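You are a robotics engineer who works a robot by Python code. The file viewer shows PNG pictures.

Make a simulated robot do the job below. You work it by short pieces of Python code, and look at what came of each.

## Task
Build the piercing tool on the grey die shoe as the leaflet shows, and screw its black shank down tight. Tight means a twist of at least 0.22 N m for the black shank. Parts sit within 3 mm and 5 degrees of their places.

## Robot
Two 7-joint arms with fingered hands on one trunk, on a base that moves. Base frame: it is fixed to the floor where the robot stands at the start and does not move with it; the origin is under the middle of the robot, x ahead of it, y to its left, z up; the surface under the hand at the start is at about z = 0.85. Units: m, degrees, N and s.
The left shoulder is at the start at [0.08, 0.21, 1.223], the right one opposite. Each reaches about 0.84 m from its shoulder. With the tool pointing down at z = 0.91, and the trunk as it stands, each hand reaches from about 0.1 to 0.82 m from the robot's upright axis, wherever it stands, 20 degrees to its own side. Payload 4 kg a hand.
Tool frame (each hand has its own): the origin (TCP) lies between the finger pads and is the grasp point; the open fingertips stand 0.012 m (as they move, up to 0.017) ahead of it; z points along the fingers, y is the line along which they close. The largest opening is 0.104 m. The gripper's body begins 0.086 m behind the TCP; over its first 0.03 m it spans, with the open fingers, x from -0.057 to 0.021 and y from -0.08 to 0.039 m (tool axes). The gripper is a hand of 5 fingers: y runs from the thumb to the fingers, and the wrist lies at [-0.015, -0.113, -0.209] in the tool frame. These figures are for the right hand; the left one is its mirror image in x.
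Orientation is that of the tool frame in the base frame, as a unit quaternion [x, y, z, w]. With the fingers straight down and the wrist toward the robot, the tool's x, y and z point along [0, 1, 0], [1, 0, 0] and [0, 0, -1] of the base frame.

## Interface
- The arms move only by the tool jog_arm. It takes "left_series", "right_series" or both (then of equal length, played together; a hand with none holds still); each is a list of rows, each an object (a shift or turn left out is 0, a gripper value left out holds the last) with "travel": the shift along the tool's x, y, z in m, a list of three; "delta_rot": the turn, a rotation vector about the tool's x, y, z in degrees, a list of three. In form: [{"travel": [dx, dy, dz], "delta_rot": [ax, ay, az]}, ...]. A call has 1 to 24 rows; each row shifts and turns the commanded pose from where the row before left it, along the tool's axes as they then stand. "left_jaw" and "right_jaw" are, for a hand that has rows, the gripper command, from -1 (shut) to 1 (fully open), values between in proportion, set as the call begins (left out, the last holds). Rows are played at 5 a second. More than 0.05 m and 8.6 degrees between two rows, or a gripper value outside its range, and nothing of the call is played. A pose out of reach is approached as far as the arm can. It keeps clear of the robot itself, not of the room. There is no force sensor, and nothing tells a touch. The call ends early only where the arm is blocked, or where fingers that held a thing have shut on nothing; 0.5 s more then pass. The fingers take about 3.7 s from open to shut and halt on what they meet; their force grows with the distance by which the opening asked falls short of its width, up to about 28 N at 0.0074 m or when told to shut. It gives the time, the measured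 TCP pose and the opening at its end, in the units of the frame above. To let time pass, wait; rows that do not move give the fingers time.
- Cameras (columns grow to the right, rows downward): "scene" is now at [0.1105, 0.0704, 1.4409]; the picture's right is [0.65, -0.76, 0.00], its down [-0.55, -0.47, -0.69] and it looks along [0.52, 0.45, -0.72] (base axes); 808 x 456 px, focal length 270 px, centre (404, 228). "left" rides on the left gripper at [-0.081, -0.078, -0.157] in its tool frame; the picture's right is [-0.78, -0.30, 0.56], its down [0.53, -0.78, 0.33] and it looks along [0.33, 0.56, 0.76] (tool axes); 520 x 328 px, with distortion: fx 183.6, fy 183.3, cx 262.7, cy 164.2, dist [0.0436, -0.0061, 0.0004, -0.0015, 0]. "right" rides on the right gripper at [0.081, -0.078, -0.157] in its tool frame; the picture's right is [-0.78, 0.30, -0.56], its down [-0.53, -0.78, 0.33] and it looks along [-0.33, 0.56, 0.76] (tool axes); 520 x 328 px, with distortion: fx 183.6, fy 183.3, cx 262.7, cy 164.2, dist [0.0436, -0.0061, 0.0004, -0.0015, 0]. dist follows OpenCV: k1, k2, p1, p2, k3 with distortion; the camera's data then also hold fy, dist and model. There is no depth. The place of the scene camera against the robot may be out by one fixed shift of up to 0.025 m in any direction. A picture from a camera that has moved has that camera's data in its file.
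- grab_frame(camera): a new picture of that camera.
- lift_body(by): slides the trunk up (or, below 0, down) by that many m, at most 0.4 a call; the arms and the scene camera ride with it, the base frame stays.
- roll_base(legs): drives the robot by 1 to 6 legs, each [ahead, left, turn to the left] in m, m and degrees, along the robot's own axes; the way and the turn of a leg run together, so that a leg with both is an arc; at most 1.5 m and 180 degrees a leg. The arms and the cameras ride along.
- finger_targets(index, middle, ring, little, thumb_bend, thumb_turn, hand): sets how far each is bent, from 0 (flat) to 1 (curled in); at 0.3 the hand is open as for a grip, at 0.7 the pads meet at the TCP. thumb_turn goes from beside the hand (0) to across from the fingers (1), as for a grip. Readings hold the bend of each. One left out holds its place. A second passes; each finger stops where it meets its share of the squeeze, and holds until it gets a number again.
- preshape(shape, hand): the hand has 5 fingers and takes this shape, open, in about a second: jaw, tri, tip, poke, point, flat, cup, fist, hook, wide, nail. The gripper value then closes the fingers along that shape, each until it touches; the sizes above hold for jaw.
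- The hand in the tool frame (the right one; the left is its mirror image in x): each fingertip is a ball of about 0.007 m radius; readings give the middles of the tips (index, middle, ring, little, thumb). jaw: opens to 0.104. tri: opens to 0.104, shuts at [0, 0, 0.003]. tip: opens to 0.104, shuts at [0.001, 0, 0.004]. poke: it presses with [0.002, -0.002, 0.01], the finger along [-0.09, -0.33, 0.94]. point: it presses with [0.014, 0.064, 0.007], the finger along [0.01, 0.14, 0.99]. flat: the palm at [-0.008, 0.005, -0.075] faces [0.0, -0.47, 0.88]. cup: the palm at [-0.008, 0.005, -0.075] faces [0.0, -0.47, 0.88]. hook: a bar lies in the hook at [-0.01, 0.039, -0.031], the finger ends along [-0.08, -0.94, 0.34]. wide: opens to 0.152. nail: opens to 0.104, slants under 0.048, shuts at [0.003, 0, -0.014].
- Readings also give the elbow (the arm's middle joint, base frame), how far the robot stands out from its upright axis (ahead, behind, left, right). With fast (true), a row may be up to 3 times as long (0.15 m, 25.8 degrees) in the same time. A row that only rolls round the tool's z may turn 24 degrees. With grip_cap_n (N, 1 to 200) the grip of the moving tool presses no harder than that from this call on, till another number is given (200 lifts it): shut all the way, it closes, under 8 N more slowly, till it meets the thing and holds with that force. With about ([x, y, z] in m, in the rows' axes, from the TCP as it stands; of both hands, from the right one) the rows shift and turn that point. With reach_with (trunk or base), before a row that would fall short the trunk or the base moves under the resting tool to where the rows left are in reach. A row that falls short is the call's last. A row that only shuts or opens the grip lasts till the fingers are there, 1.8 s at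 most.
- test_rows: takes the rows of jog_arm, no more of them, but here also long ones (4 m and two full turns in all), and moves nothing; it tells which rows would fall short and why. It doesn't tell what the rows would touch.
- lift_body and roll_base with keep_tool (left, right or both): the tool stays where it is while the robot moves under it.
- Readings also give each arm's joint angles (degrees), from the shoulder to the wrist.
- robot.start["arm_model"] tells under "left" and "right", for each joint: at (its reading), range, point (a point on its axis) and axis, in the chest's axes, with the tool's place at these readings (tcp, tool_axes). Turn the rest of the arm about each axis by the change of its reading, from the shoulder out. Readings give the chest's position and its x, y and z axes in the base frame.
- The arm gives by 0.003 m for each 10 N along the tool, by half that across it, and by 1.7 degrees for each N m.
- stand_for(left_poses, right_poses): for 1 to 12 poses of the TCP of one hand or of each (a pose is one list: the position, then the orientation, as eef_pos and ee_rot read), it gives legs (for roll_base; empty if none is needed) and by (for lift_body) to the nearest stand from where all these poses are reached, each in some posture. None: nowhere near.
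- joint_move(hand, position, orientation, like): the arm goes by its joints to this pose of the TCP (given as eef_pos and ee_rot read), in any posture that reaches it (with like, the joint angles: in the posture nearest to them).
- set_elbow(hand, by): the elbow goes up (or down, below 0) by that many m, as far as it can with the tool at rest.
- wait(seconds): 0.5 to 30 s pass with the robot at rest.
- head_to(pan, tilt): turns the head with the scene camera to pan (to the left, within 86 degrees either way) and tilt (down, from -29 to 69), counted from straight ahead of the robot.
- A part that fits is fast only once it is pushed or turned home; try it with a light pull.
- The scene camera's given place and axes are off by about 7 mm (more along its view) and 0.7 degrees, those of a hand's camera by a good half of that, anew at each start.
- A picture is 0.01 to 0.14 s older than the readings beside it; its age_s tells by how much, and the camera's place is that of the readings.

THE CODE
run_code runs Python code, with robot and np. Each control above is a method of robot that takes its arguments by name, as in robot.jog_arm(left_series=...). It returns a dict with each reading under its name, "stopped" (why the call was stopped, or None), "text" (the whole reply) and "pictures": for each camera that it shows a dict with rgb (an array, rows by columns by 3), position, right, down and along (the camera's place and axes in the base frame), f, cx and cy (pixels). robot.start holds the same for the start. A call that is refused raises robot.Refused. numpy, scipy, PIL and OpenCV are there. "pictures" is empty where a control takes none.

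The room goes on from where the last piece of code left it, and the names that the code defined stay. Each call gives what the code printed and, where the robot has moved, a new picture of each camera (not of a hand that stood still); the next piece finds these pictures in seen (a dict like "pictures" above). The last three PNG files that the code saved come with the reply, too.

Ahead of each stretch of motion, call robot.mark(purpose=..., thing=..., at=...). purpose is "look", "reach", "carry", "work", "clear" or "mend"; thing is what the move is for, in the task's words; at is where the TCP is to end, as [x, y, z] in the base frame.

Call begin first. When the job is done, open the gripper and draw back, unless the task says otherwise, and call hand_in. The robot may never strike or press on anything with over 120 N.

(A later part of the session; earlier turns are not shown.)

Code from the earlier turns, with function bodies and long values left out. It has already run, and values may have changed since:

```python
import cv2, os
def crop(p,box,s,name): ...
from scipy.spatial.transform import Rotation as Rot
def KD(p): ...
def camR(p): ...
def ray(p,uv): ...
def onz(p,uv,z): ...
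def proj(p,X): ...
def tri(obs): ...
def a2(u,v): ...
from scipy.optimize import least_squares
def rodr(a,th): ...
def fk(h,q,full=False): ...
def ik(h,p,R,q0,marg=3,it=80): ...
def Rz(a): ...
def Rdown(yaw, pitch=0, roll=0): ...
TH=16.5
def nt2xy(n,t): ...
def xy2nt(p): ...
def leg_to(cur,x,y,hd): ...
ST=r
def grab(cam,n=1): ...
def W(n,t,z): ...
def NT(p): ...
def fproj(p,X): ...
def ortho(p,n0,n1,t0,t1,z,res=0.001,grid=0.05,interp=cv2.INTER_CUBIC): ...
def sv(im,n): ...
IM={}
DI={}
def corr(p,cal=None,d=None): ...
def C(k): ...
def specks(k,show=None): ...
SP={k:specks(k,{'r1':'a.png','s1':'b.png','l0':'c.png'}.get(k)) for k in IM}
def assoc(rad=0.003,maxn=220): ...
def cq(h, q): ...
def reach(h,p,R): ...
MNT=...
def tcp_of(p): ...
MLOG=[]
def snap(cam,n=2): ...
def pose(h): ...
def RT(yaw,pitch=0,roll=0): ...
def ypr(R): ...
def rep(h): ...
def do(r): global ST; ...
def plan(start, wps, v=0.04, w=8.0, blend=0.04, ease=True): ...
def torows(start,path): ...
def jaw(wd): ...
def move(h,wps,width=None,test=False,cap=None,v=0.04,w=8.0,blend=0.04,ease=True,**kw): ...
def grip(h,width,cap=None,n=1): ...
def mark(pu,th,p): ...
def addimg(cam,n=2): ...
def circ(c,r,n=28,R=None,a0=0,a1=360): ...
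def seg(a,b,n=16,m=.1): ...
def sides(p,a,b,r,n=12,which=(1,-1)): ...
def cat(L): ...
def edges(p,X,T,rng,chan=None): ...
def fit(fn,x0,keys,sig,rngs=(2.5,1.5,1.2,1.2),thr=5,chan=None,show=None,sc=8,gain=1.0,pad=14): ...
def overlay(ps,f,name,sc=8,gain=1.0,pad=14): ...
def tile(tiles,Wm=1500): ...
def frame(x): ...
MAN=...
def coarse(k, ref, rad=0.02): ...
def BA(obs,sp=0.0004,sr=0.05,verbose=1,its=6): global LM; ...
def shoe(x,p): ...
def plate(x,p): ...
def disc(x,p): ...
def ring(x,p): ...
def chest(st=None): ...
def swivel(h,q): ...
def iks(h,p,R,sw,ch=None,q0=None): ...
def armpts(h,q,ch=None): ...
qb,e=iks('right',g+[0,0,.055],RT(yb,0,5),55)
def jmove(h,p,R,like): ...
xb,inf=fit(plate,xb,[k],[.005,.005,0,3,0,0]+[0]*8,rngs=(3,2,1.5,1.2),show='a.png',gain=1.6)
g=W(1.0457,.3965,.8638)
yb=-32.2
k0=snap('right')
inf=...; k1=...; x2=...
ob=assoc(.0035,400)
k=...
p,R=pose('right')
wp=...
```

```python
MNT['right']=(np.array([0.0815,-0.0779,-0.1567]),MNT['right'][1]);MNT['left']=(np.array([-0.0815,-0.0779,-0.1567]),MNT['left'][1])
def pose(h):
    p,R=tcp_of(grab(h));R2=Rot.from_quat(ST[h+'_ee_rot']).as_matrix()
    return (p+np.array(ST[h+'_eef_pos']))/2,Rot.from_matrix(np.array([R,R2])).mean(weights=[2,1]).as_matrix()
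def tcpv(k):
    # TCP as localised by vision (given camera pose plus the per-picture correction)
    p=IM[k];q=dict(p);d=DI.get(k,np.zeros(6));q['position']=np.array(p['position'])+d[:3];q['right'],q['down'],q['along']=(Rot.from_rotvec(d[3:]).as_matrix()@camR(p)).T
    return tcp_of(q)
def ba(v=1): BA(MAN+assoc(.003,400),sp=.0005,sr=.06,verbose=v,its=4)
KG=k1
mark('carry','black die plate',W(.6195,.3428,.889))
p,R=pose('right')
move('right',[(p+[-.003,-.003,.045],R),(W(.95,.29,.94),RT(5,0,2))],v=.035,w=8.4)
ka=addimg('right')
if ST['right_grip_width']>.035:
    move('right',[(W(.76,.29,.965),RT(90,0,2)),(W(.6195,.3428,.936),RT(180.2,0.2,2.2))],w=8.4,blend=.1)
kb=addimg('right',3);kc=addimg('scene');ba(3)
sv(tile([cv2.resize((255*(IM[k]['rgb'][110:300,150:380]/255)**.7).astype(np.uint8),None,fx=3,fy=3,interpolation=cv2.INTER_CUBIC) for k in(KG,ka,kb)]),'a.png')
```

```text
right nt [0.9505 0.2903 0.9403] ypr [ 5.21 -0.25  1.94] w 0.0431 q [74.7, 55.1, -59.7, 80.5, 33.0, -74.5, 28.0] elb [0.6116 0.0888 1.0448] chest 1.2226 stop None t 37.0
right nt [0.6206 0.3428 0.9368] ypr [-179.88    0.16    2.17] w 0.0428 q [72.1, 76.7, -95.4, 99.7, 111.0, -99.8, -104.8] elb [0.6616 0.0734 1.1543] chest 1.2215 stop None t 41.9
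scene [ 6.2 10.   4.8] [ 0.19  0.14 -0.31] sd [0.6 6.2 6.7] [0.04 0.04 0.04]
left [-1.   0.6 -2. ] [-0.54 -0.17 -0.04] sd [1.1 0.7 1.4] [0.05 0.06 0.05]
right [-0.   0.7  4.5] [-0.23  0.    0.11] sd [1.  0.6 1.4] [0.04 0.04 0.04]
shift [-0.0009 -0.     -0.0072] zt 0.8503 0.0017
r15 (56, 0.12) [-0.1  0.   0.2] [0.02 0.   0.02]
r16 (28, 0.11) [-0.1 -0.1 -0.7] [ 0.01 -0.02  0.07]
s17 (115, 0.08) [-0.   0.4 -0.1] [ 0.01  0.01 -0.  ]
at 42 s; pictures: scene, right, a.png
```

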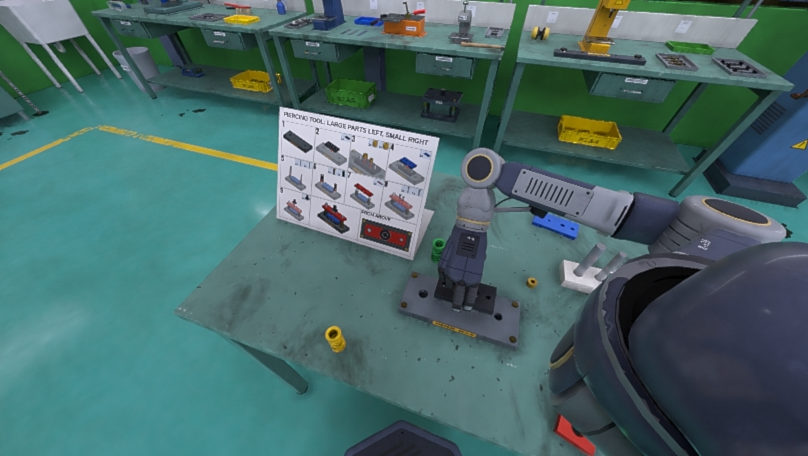

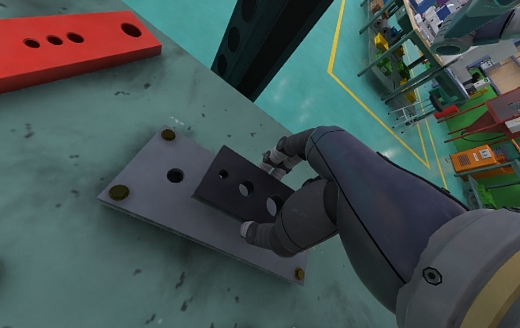

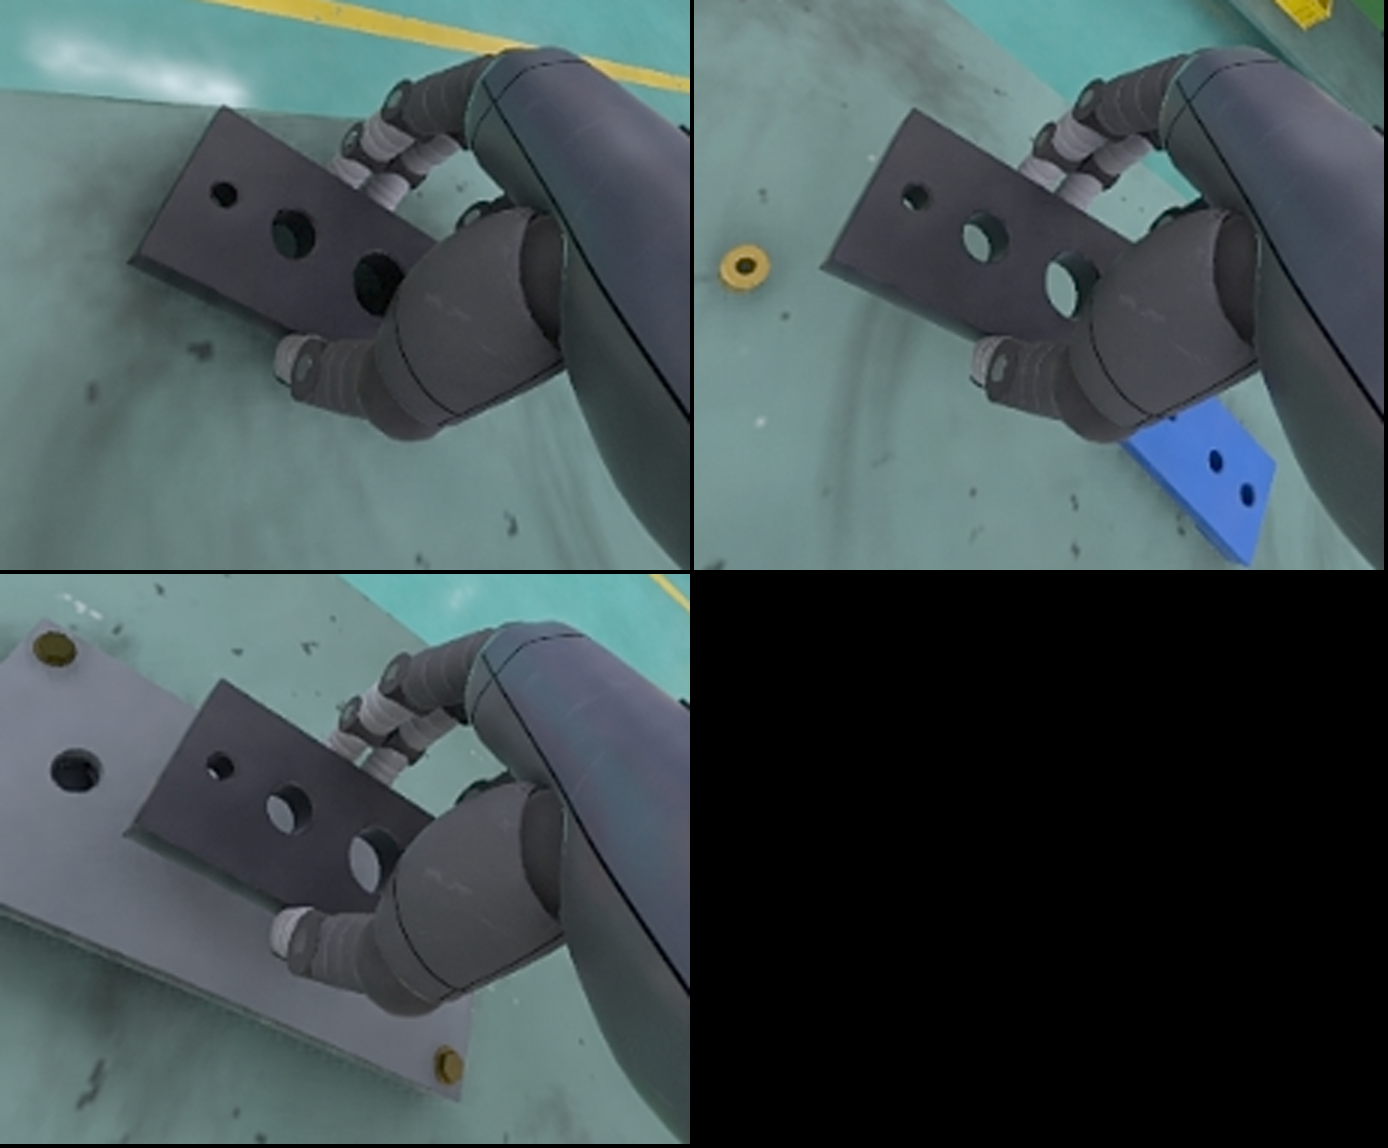

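```python
_edges=edges
THUMB=np.array([(238,224),(246,219),(270,219),(277,203),(288,191),(301,183),(301,176),(312,172),(300,150),(305,125),(345,120),(520,200),(520,328),(330,328),(280,262),(240,246)])
MASK={}
def mk(poly,shape=(328,520)):
    m=np.zeros(shape,np.uint8)
    for q in poly: cv2.fillPoly(m,[np.array(q,np.int32)],1)
    return m>0
def edges(p,X,T,rng,chan=None):
    e,nr,st=_edges(p,X,np.where(np.isnan(T),1,T),rng,chan)
    st=st*~np.isnan(T[:,0])
    if p.get('mask') is not None:
        H,Wd=p['mask'].shape;u=np.clip(np.round(e),0,[Wd-1,H-1]).astype(int);st=st*~p['mask'][u[:,1],u[:,0]]
    return e,nr,st
def hide(c,m):
    T=c[1].copy();T[np.broadcast_to(m,(len(T),))]=np.nan;return c[0],T
def boxm(o,R,L,Wd,th,holes,p,weak=False,nl=16):
    f=lambda a,b,c=0:o+R@[a,b,c];cl=R.T@(p['position']-o)
    cs=[(-Wd/2,-L/2),(-Wd/2,L/2),(Wd/2,L/2),(Wd/2,-L/2)];dist=[-cl[0]-Wd/2,cl[1]-L/2,cl[0]-Wd/2,-cl[1]-L/2];out=[]
    for i in range(4):
        n=[nl,8][i%2];vis=dist[i]>0
        out.append(hide(seg(f(*cs[i]),f(*cs[(i+1)%4]),n,.06),vis and not weak))
        out.append(hide(seg(f(*cs[i],-th),f(*cs[(i+1)%4],-th),n,.06),(not vis) or weak==2))
    for y,r in holes:
        out.append(circ(f(0,y),r,22,R))
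    return cat(out)
def plate2(x,p,th=.016,weak=False):
    o,R=frame(x);L,Wd,d,rd1,rd2,e,r1,r2=x[6:14]
    return boxm(o,R,L,Wd,th,[(d,rd1),(-d,rd2),(e,r1),(-e,r2)],p,weak)
def fit(fn,x0,keys,sig,rngs=(2.5,1.5,1.2,1.2),thr=5,chan=None,show=None,sc=8,gain=1.0,pad=14):
    global SD
    x=np.array(x0,float);x0=x.copy();sig=np.array(sig,float);fr=sig>0;ps=[C(k) if isinstance(k,str) else k for k in keys]
    for rg in rngs:
        E=[edges(p,*fn(x,p),rg,chan) for p in ps]
        def rs(y,split=False):
            z=x.copy();z[fr]=x0[fr]+y*sig[fr]
            L=[(((fproj(p,fn(z,p)[0])-e[0])*e[1]).sum(1)/.3)[e[2]>thr] for p,e in zip(ps,E)]
            return L if split else np.r_[np.concatenate(L),y]
        so=least_squares(rs,(x-x0)[fr]/sig[fr],loss='cauchy');x[fr]=x0[fr]+so.x*sig[fr]
    SD=np.zeros(len(x));SD[fr]=np.sqrt(np.diag(np.linalg.inv(so.jac.T@so.jac+1e-6*np.eye(fr.sum()))))*sig[fr]
    info=[(len(a),round(float(np.median(np.abs(a))*.3),2) if len(a) else None) for a in rs(so.x,True)]
    def vis(p):
        X,T=fn(x,p);return X[~np.isnan(T[:,0])]
    if show: overlay(ps,vis,show,sc,gain,pad)
    return x,info
for k in(KG,ka,kb): IM[k]['mask']=mk([THUMB])
IM[kc]['mask']=mk([[(440,260),(484,260),(480,280),(476,290),(476,311),(451,312),(451,290),(438,282)]],(456,808))
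BLK=[.116,.056,.044,.005,.0042,.018,.011,.008]
def inhand(x,k):
    o,R=frame(x);p,Rt=tcpv(k);return Rt.T@(o-p),Rt.T@R
def predict(ih,k):
    p,Rt=tcpv(k);R=Rz(-TH)@Rt@ih[1];z=R[:,2];ax=np.cross([0,0,1],z);rv=ax/(np.linalg.norm(ax)+1e-12)*np.arccos(np.clip(z[2],-1,1))
    Y=Rot.from_rotvec(-rv).as_matrix()@R
    return np.r_[NT(p+Rt@ih[0]),np.degrees(np.arctan2(Y[1,0],Y[0,0])),np.degrees(rv[:2])]
xg,inf=fit(plate2,[1.0452,.398,.8664,147.85,0,0]+BLK,[KG],[.005,.005,.003,3,3,3]+[0]*8);print('on table',xg[:6],inf,SD[:6])
ih=inhand(xg,KG)
x0=np.r_[predict(ih,kb),BLK];print('pred',x0[:6])
x1,inf=fit(plate2,x0,[kb],[.005,.005,.003,3,3,3]+[0]*8);print('hand',x1[:6],inf,SD[:6])
x1,inf=fit(plate2,x0,[kb,kc],[.005,.005,.003,3,3,3]+[0]*8,show='a.png',gain=1.6,sc=6);print('both',x1[:6],inf,SD[:6])
xs,inf=fit(shoe,[.6195,.3428,.8755,.32,0,0,.25,.1,.082,.0105,.0085],['r5','r1','r3','l0','s2','s14',kb],[.005,.005,.005,3,0,0]+[.003]*5);print('shoe',xs,inf)
for k in('r5','r1','s14',kb,kc): print(k,fit(shoe,xs,[k],[.005,.005,0,3,0,0]+[0]*5,show='b.png' if k==kb else None,sc=5,gain=1.5)[0][:4])
```

```text
on table [  1.0458   0.3967   0.864  147.546   -1.893   -1.2097] [(79, 0.1)] [0.0001 0.0002 0.0004 0.243  0.4545 0.4899]
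pred [ 0.6191  0.3428  0.9369 -0.0898  1.0641  1.8436]
hand [ 0.62    0.3416  0.9368 -1.5625  1.9723  1.3743] [(78, 0.17)] [0.0004 0.0002 0.0007 0.3628 0.5995 0.5301]
both [ 0.6207  0.341   0.9383 -1.095   0.832   0.6795] [(75, 0.11), (50, 0.29)] [0.0001 0.0001 0.0002 0.2106 0.342  0.4322]
shoe [0.6196 0.3434 0.8754 0.2859 0.     0.     0.2492 0.0996 0.082  0.0103 0.0085] [(106, 0.15), (95, 0.2), (93, 0.1), (98, 0.1), (101, 0.2), (103, 0.2), (54, 0.15)]
r5 [0.6196 0.3433 0.8754 0.4125]
r1 [0.6198 0.3435 0.8754 0.3752]
s14 [0.6196 0.3434 0.8754 0.1677]
r16 [0.6197 0.3433 0.8754 0.1566]
s17 [0.6198 0.3433 0.8754 0.1663]
at 42 s; pictures: a.png, b.png
```

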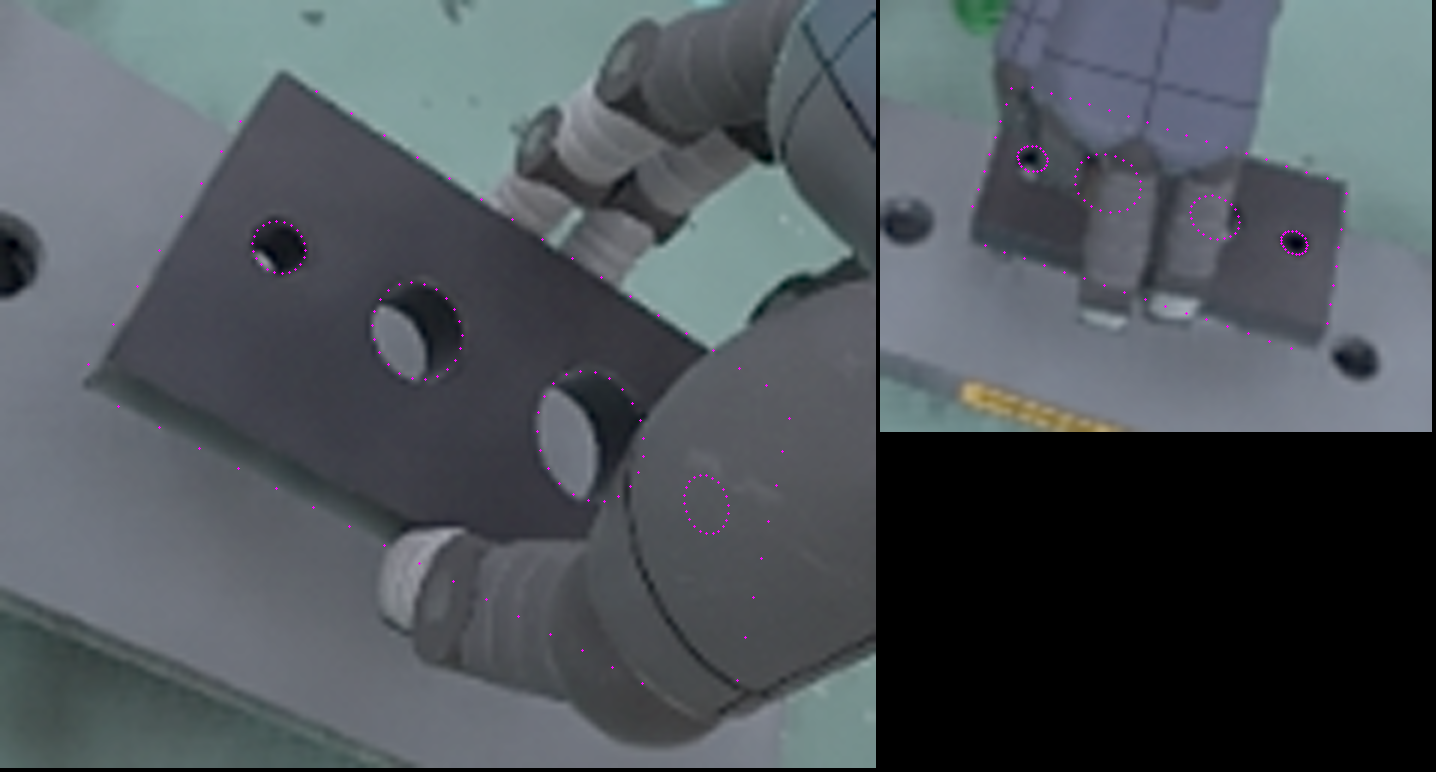

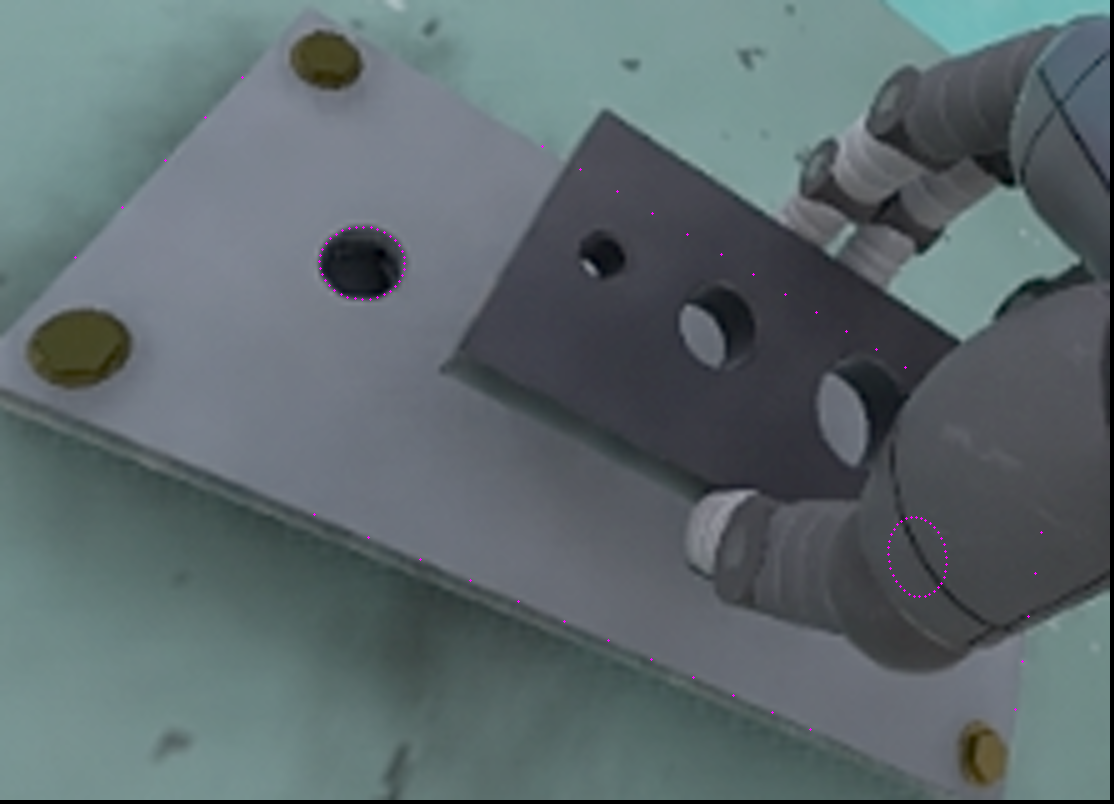

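```python
dims=[.0005,.0005,0,.0003,.0003,0,.0003,.0003]
IM[kc]['mask']=mk([[(438,260),(484,260),(480,283),(478,290),(476,311),(451,312),(451,294),(451,285),(437,285)]],(456,808))
for wk in(False,True,2):
    f=lambda x,p:plate2(x,p,.016,wk)
    a,inf=fit(f,[1.0452,.398,.8664,147.85,0,0]+BLK,[KG],[.005,.005,.003,3,3,3]+dims,thr=3.5);print(wk,'table',a[:8],inf)
    a,inf=fit(f,x1,[kb],[.005,.005,.003,3,3,3]+dims,thr=3.5,rngs=(1.5,1.2,1));print(wk,'hand',a[:8],inf)
    a,inf=fit(f,x1,[kb,kc],[.005,.005,.003,3,3,3]+dims,thr=3.5,rngs=(1.5,1.2,1),show='a.png',gain=1.6,sc=9,pad=5);print(wk,'both',a[:8],inf)
    a2=a.copy();a2[4:6]=0;a2,inf=fit(f,a2,[kb,kc],[.005,.005,.003,3,0,0]+dims,thr=3.5,rngs=(1.5,1.2,1));print(wk,'flat',a2[:8],inf)
print(NT(tcpv(kb)[0]),ypr(tcpv(kb)[1]),NT(tcpv(KG)[0]),ypr(tcpv(KG)[1]),ST['right_fingertips'])
```

```text
False table [  1.0457   0.3971   0.8646 148.0948  -1.2547  -2.1069   0.1149   0.0554] [(82, 0.1)]
False hand [ 0.6209  0.3407  0.9389 -0.2991 -0.4708  1.9051  0.1128  0.0546] [(78, 0.11)]
False both [ 0.6207  0.341   0.9384 -0.654   0.3395  2.0288  0.1142  0.0549] [(78, 0.11), (46, 0.21)]
False flat [ 0.6205  0.3408  0.9385 -0.7987  0.      0.      0.1137  0.0551] [(81, 0.27), (47, 0.29)]
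True table [  1.0458   0.3968   0.8643 147.085   -2.5255  -0.2483   0.117    0.0558] [(97, 0.19)]
True hand [ 0.6204  0.3412  0.9378 -1.4106  1.706   1.7821  0.1157  0.0554] [(91, 0.13)]
True both [ 0.6207  0.3409  0.9384 -0.7331  0.4058  1.8249  0.1156  0.055 ] [(88, 0.11), (54, 0.18)]
True flat [ 0.6207  0.3407  0.9386 -0.7476  0.      0.      0.1154  0.0554] [(85, 0.18), (56, 0.22)]
2 table [  1.0457   0.3974   0.865  148.1042  -1.5628  -2.9464   0.1174   0.0545] [(82, 0.1)]
2 hand [ 0.6207  0.3408  0.9385 -0.8321  0.4111  0.3827  0.1158  0.0557] [(77, 0.1)]
2 both [ 0.6208  0.3409  0.9384 -0.887   0.6127  1.3487  0.1158  0.0553] [(78, 0.1), (45, 0.2)]
2 flat [ 0.6207  0.3408  0.9385 -0.7013  0.      0.      0.1155  0.0556] [(76, 0.13), (46, 0.23)]
[0.6205 0.3432 0.9364] [-179.8858    0.1371    2.1928] [1.0444 0.397  0.8635] [-32.2468   0.3288   2.3051] [[0.0083, 0.032, 0.0038], [-0.009, 0.0318, 0.0042], [-0.0257, -0.0045, -0.0655], [-0.0369, -0.006, -0.0695], [0.0015, -0.0332, 0.0028]]
at 42 s; pictures: a.png
```

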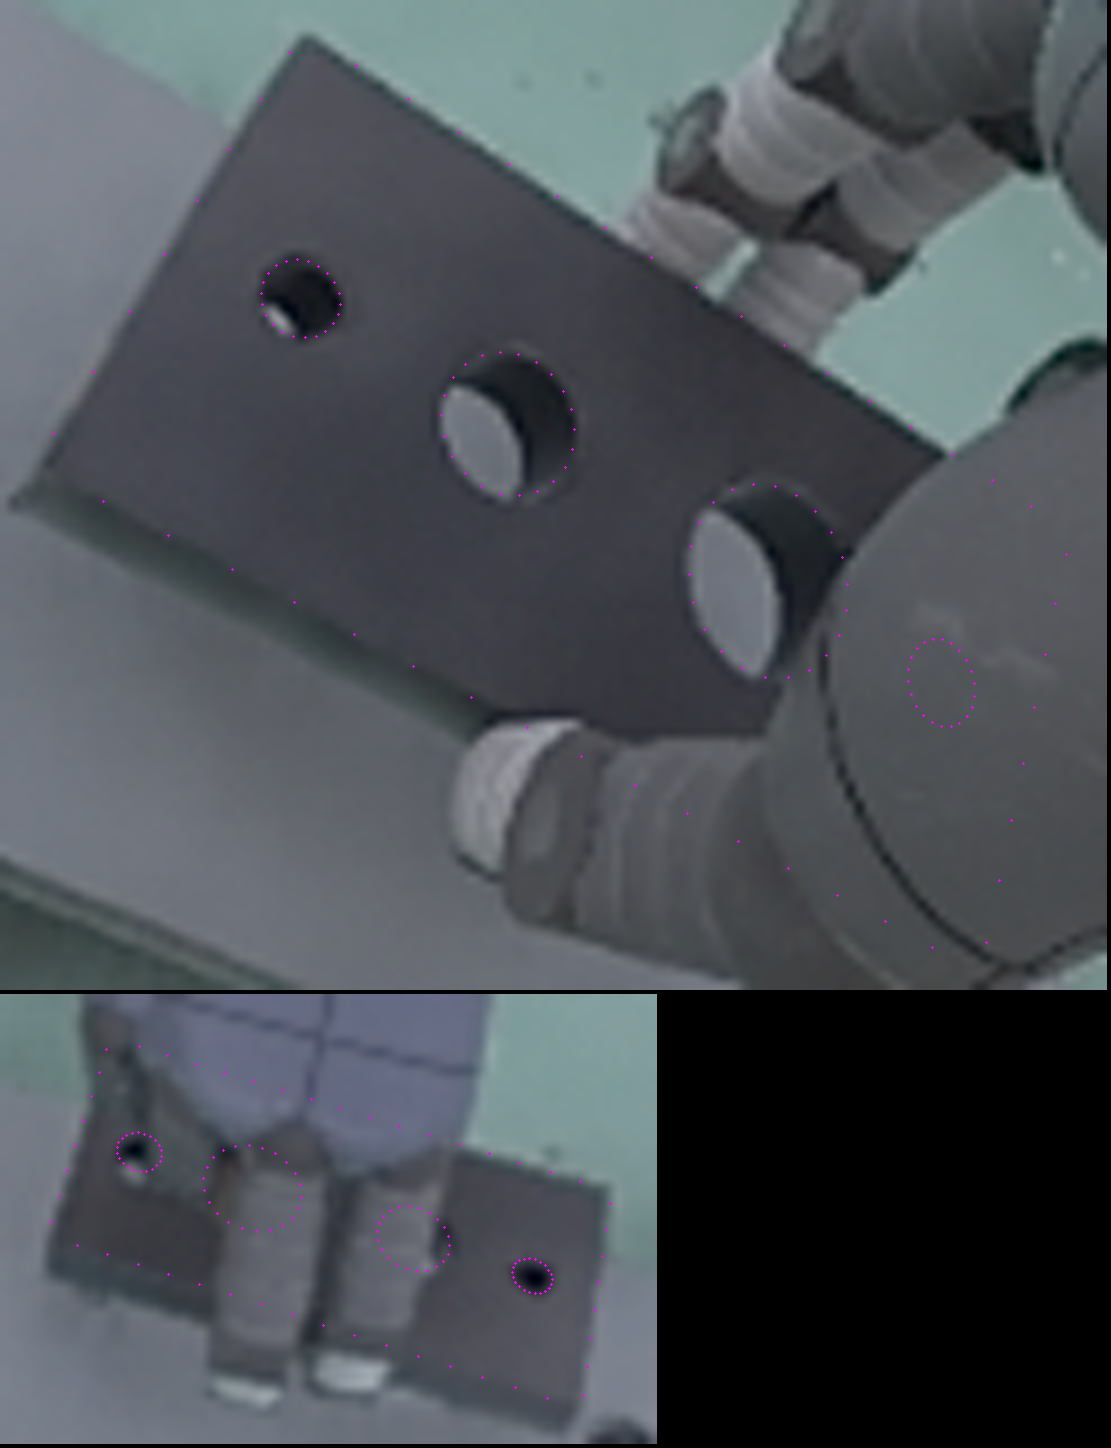

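```python
def carry(h,xc,xt):
    o,R=frame(xc);o2,R2=frame(xt);p,Rt=pose(h);D=R2@R.T
    return (o2+D@(p-o),D@Rt)
SH=np.array([.6196,.3434,.8754,.28])
xc=np.array([.6207,.3409,.9384,-.75,.3,1.0]);xt=np.array([SH[0],SH[1],.9262,SH[3],0,0])
move('right',[carry('right',xc,xt)],v=.005)
kb=addimg('right',3);kc2=addimg('scene',3);ba(2)
IM[kb]['mask']=mk([THUMB]);sh=np.round(fproj(C(kc2),W(*xt[:3]))-fproj(C(kc),W(*xc[:3]))).astype(int);IM[kc2]['mask']=np.roll(IM[kc]['mask'],(sh[1],sh[0]),(0,1))
for wk in(False,True,2):
    f=lambda x,p:plate2(x,p,.016,wk)
    a,inf=fit(f,np.r_[xt,BLK],[kb,kc2],[.005,.005,.003,3,3,3]+dims,thr=3.5,rngs=(1.5,1.2,1),show='a.png',gain=1.6,sc=9,pad=5);print(wk,'both',a[:8],inf)
for k in(kb,kc2): print(k,fit(shoe,xs,[k],[.005,.005,0,3,0,0]+[0]*5)[0][:4])
print(NT(tcpv(kb)[0]),ypr(tcpv(kb)[1]))
```

```text
right nt [0.6192 0.3459 0.9237] ypr [-179.19   -0.64    2.52] w 0.0428 q [71.3, 75.4, -96.7, 99.7, 108.6, -98.7, -104.9] elb [0.6638 0.0815 1.151 ] chest 1.2217 stop None t 43.1
scene [ 6.1 10.1  4.9] [ 0.19  0.14 -0.31] sd [0.6 6.2 6.7] [0.04 0.04 0.04]
left [-1.   0.6 -1.8] [-0.54 -0.18 -0.04] sd [1.1 0.7 1.4] [0.05 0.06 0.05]
right [-0.1  0.5  4.6] [-0.22  0.    0.1 ] sd [0.9 0.6 1.3] [0.04 0.04 0.04]
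shift [-0.0008 -0.     -0.0073] zt 0.8501 0.0017
r18 (27, 0.11) [-0.2 -0.3  0.8] [0.01 0.03 0.09]
s19 (118, 0.11) [-0.   0.3 -0. ] [0.01 0.01 0.  ]
False both [ 0.6192  0.3445  0.9259  0.9837 -0.0171  2.3226  0.1152  0.0543] [(75, 0.1), (50, 0.11)]
True both [0.6192 0.3445 0.9259 0.9737 0.0952 1.1327 0.1161 0.0549] [(85, 0.11), (54, 0.11)]
2 both [ 0.6191  0.3445  0.9258  1.0268 -0.0963  0.0297  0.1161  0.0554] [(79, 0.11), (49, 0.1)]
r18 [0.62   0.3435 0.8754 0.1882]
s19 [0.6198 0.3435 0.8754 0.1793]
[0.6192 0.3462 0.9241] [-179.1608   -0.6352    2.4882]
at 43 s; pictures: scene, right, a.png
```

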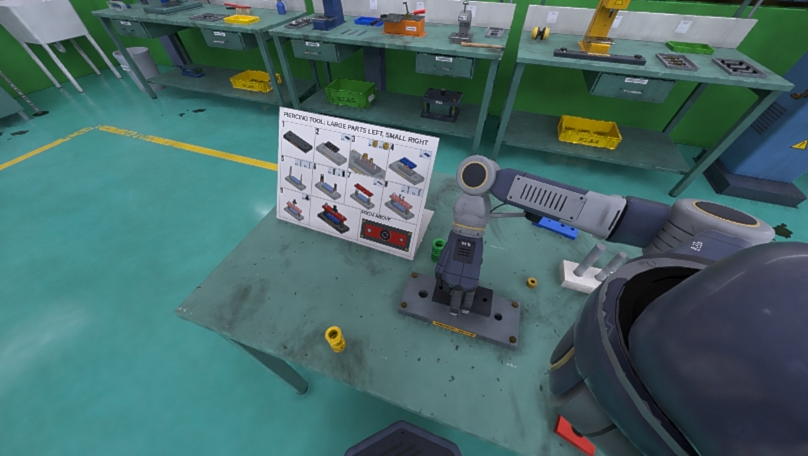

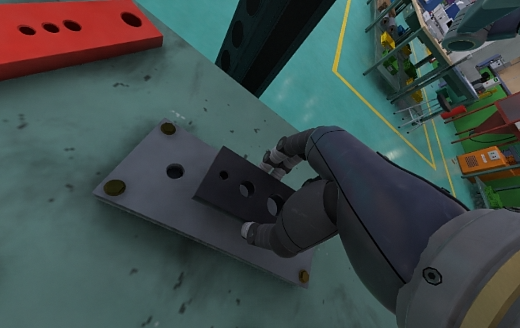

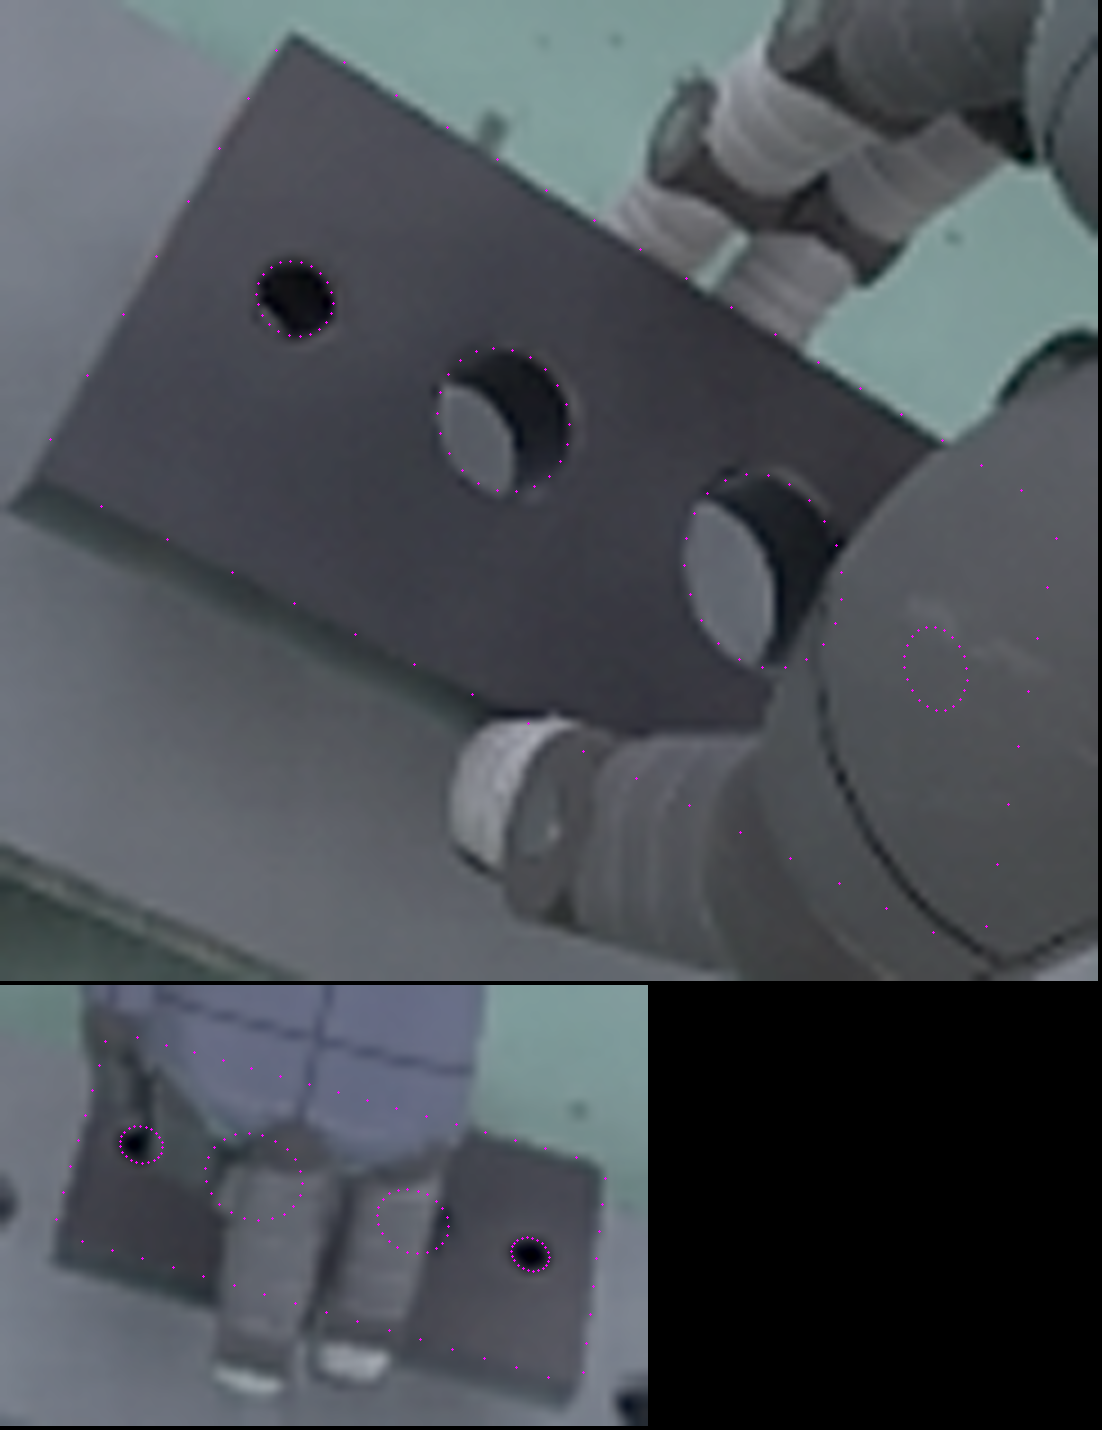

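```python
xc=np.array([.6192,.3445,.9259,1.0,0,.5]);xt=np.array([.6198,.3435,.9252,.25,0,0])
p,R=carry('right',xc,xt)
move('right',[(p,R),(p-[0,0,.006],R)],v=.0015,blend=.0003,ease=False)
def look(h='right',n=3,v=0):
    a=addimg(h,n);b=addimg('scene',n);ba(v);return a,b
kprev=kb
kb,kc3=look();xt[2]-=.006
IM[kb]['mask']=mk([THUMB]);sh=np.round(fproj(C(kc3),W(*xt[:3]))-fproj(C(kc2),W(*xc[:3]))).astype(int);IM[kc3]['mask']=np.roll(IM[kc2]['mask'],(sh[1],sh[0]),(0,1))
for wk in(True,2):
    f=lambda x,p:plate2(x,p,.016,wk)
    a,inf=fit(f,np.r_[xt,BLK],[kb,kc3],[.005,.005,.003,3,3,3]+dims,thr=3.5,rngs=(2.5,1.5,1.2,1),show='a.png',gain=1.6,sc=7,pad=5);print(wk,'both',a[:8],inf)
print(xt,NT(tcpv(kb)[0]),ypr(tcpv(kb)[1]),ST['right_fingertips'])
```

```text
right nt [0.6195 0.3446 0.9183] ypr [-179.76   -1.03    2.27] w 0.0428 q [72.0, 74.7, -97.3, 99.7, 107.5, -98.0, -105.3] elb [0.6579 0.0743 1.1458] chest 1.2217 stop None t 44.6
True both [ 0.6198  0.3434  0.9197  0.5027 -0.4189  0.4486  0.116   0.055 ] [(85, 0.11), (57, 0.2)]
2 both [ 0.6195  0.3434  0.9193  0.7467 -0.8677 -0.4301  0.1161  0.0556] [(80, 0.11), (52, 0.12)]
[0.6198 0.3435 0.9192 0.25   0.     0.    ] [0.6198 0.3451 0.9179] [-179.7625   -1.0772    2.2783] [[0.0083, 0.032, 0.0038], [-0.009, 0.0318, 0.0042], [-0.0257, -0.0045, -0.0655], [-0.0369, -0.006, -0.0695], [0.0002, -0.0332, 0.0032]]
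at 45 s; pictures: scene, right, a.png
```

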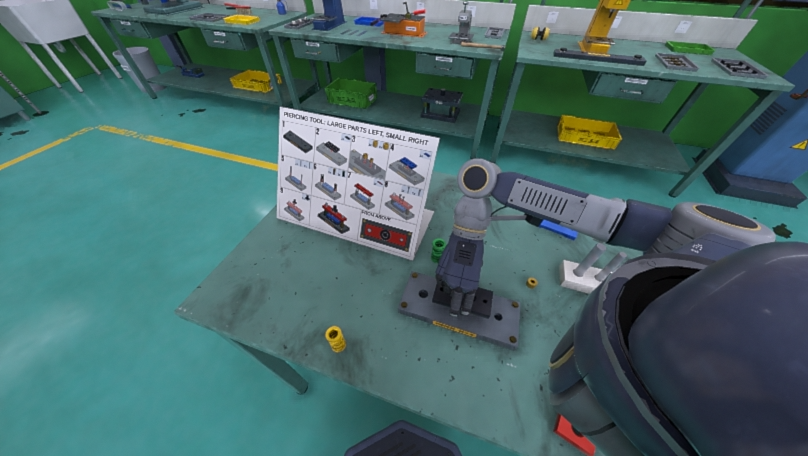

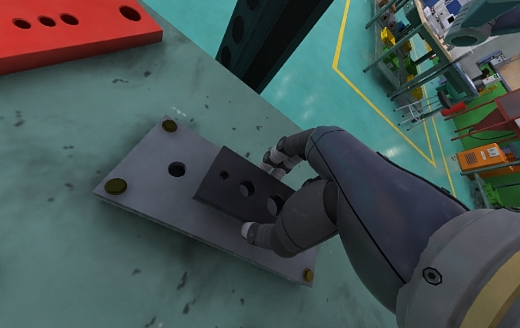

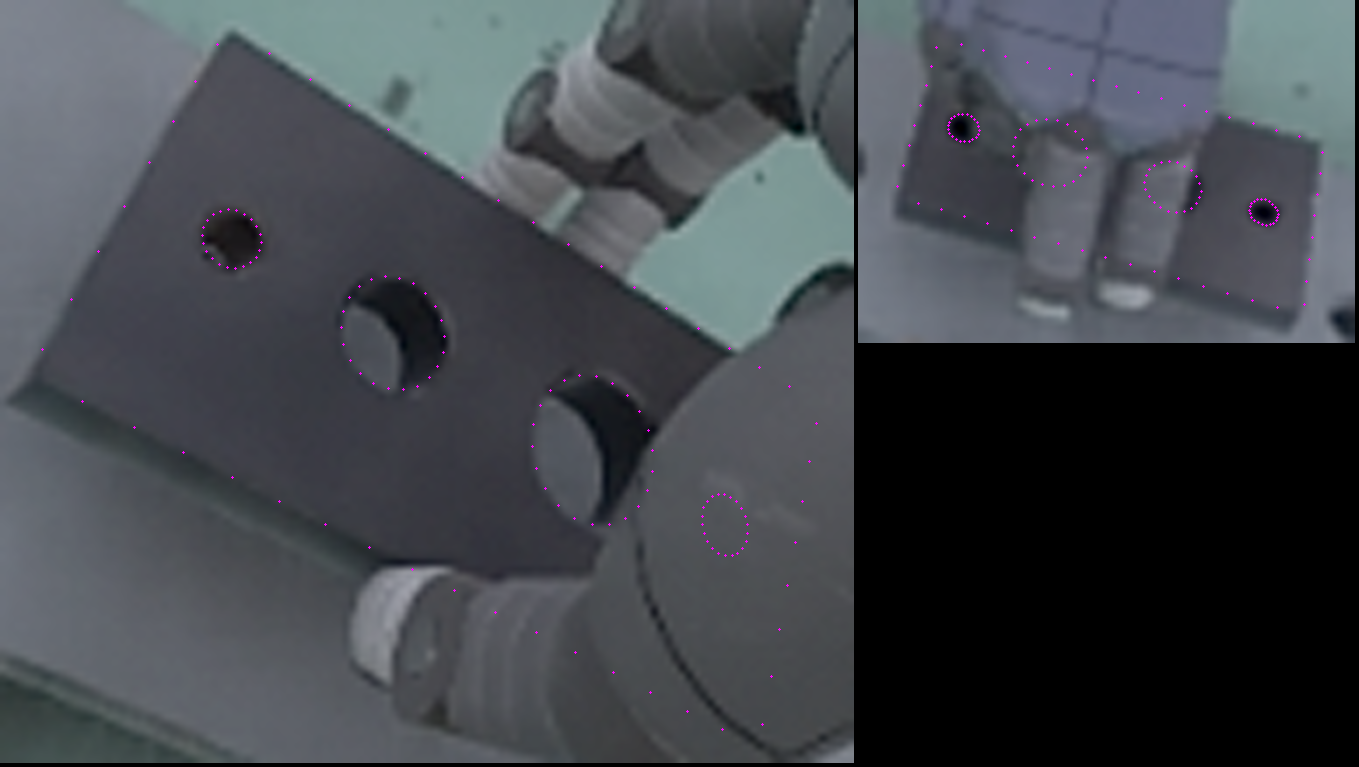

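```python
def rel(h,d,dR=None,**kw):
    p,R=pose(h);move(h,[(p+W(*d),R if dR is None else Rz(TH)@Rot.from_rotvec(dR,degrees=True).as_matrix()@Rz(-TH)@R)],**kw)
rel('right',[0,0,-.0285],[.2,0,-.1],v=.004)
kb,kc4=look();xt[2]=.8914
IM[kb]['mask']=mk([THUMB]);sh=np.round(fproj(C(kc4),W(*xt[:3]))-fproj(C(kc2),W(*xc[:3]))).astype(int);IM[kc4]['mask']=np.roll(IM[kc2]['mask'],(sh[1],sh[0]),(0,1))
a,inf=fit(f,np.r_[xt,BLK],[kb,kc4],[.005,.005,.003,3,3,3]+dims,thr=3.5,rngs=(2.5,1.5,1.2,1),show='a.png',gain=1.6,sc=7,pad=15);print(a[:8],inf)
print(NT(tcpv(kb)[0]),ypr(tcpv(kb)[1]),ST['right_fingertips'])
```

```text
right nt [0.619  0.3451 0.8896] ypr [-179.65   -1.06    2.33] w 0.0429 q [71.8, 72.3, -100.8, 97.7, 104.3, -95.4, -107.4] elb [0.6574 0.0772 1.1345] chest 1.2213 stop None t 46.6
[ 0.6195  0.3437  0.8907  0.2342 -0.2987 -0.741   0.1164  0.0559] [(79, 0.11), (49, 0.18)]
[0.6193 0.3453 0.8894] [-179.6713   -1.0313    2.3255] [[0.0085, 0.0309, 0.0041], [-0.0088, 0.0312, 0.0042], [-0.0257, -0.0045, -0.0655], [-0.0369, -0.006, -0.0695], [0.0014, -0.0334, 0.0024]]
at 47 s; pictures: scene, right, a.png
```

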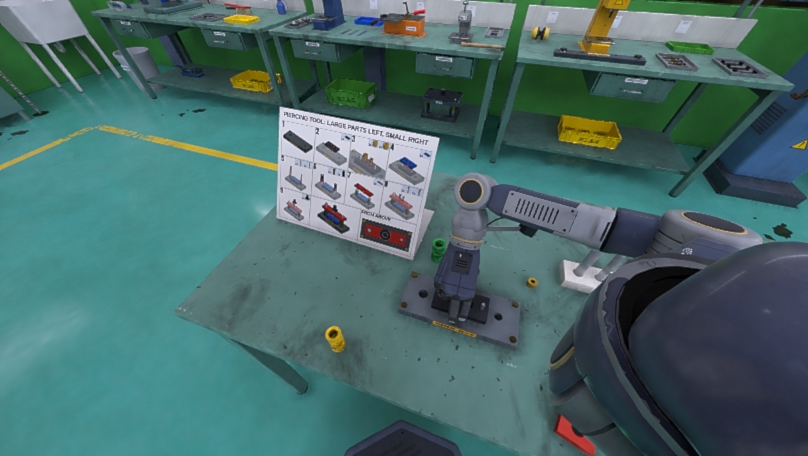

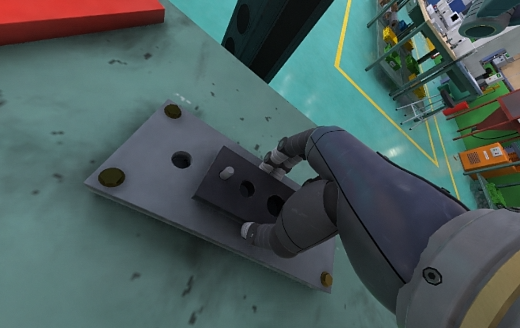

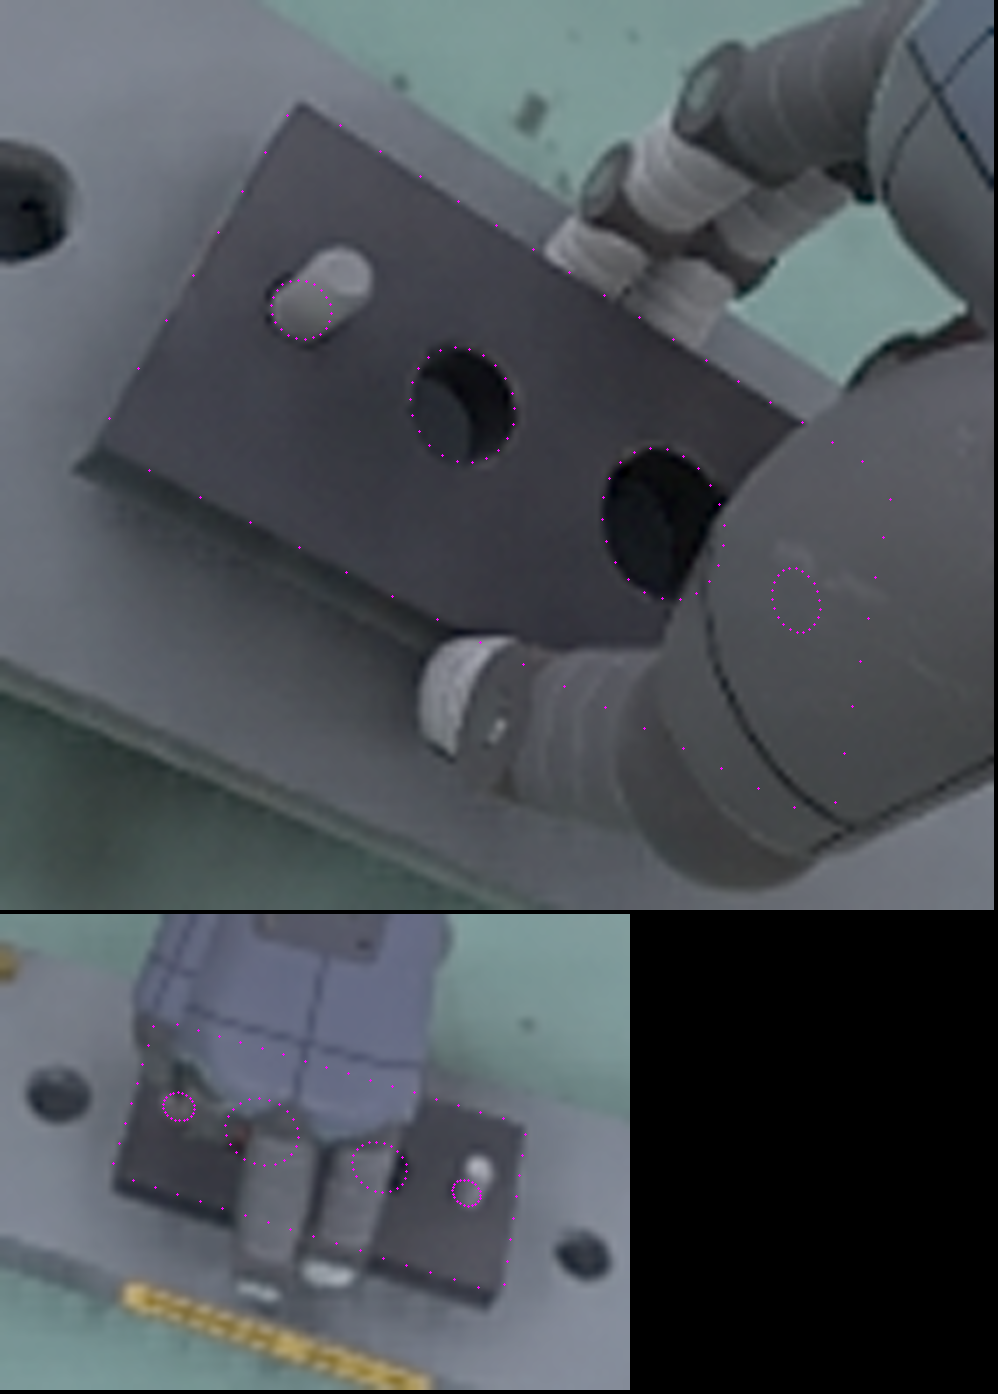

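```python
for nm,a,b in [('postL',(697,97),(415,190)),('postS',(785,165),(473,137)),('punL',(834,279),(558,142)),('punS',(893,314),(606,88)),('shank',(966,350),(668,5))]:
    X,e=tri([(C('r0'),np.array(a)/4-.5),(C('l0'),np.array(b)/4-.5+[180,0])]);print(nm,NT(X),e)
mark('clear','black die plate',W(.62,.345,.94))
grip('right',.072)
p,R=pose('right')
g=W(.7403,.191,.8665)
mark('reach','large brass bush',g)
move('right',[(p+[0,0,.05],R),(W(.72,.23,.945),RT(85,2,0)),(g+[0,0,.04],RT(60,2,0))],w=8.4,v=.035)
k=addimg('right');ks_=addimg('scene');ba(2)
xbl,inf=fit(ring,[.7403,.191,.866,.0105,.005],[k,'r0','l0','s1'],[.003]*3+[.001]*2,show='a.png');print(xbl,inf)
a,inf=fit(f,np.r_[xt,BLK],[ks_],[.005,.005,.003,3,0,0]+dims,thr=3.5,show='b.png',gain=1.6,sc=9,pad=15);print(a[:8],inf)
```

```text
postL [0.7873 0.0961 0.9805] [array([ 0.1, -0.6]), array([0.4, 0.3])]
postS [0.7898 0.0507 0.9713] [array([ 0. , -0.1]), array([0.1, 0.1])]
punL [0.7839 0.0067 0.9245] [array([ 0. , -0.2]), array([0.1, 0.1])]
punS [ 0.7844 -0.0334  0.9224] [array([ 0., -0.]), array([0., 0.])]
shank [ 0.7859 -0.086   0.9247] [array([-0.,  0.]), array([-0., -0.])]
right nt [0.618  0.3452 0.8895] ypr [-179.74   -1.33    2.2 ] w 0.0728 q [72.0, 72.2, -100.9, 98.1, 104.0, -95.2, -107.4] elb [0.6581 0.0771 1.1353] chest 1.2231 stop None t 48.1
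[[0.0074, 0.0427, 0.0042], [-0.0086, 0.043, 0.0039], [-0.0256, -0.0059, -0.058], [-0.0364, -0.0078, -0.0631], [0.0001, -0.0448, 0.0028]] [0.42, 0.42, 0.97, 0.97, 0.43, 0.99]
right nt [0.7403 0.1906 0.9053] ypr [59.67  1.75  0.36] w 0.0729 q [102.4, 22.4, -37.1, 103.9, 54.7, -105.5, -58.8] elb [0.4538 0.1369 0.94  ] chest 1.2232 stop None t 52.3
scene [ 5.8 10.4  5.1] [ 0.18  0.15 -0.3 ] sd [0.6 6.2 6.7] [0.03 0.03 0.03]
left [-0.8  0.9 -1.6] [-0.54 -0.17 -0.03] sd [1.1 0.7 1.4] [0.05 0.06 0.05]
right [-0.4  0.7  4.7] [-0.23  0.    0.09] sd [0.9 0.6 1.3] [0.03 0.03 0.03]
shift [-0.0006 -0.0001 -0.0073] zt 0.8497 0.0017
r24 (59, 0.16) [ 0.6  0.4 -0.2] [ 0.02 -0.05 -0.04]
s25 (145, 0.11) [-0.   0.2 -0. ] [ 0.01 -0.   -0.01]
[0.7399 0.1914 0.8654 0.0109 0.005 ] [(48, 0.11), (48, 0.19), (39, 0.1), (48, 0.2)]
[0.619  0.3435 0.891  0.2789 0.     0.     0.1156 0.0559] [(130, 0.11)]
at 52 s; pictures: scene, right, a.png, b.png
```

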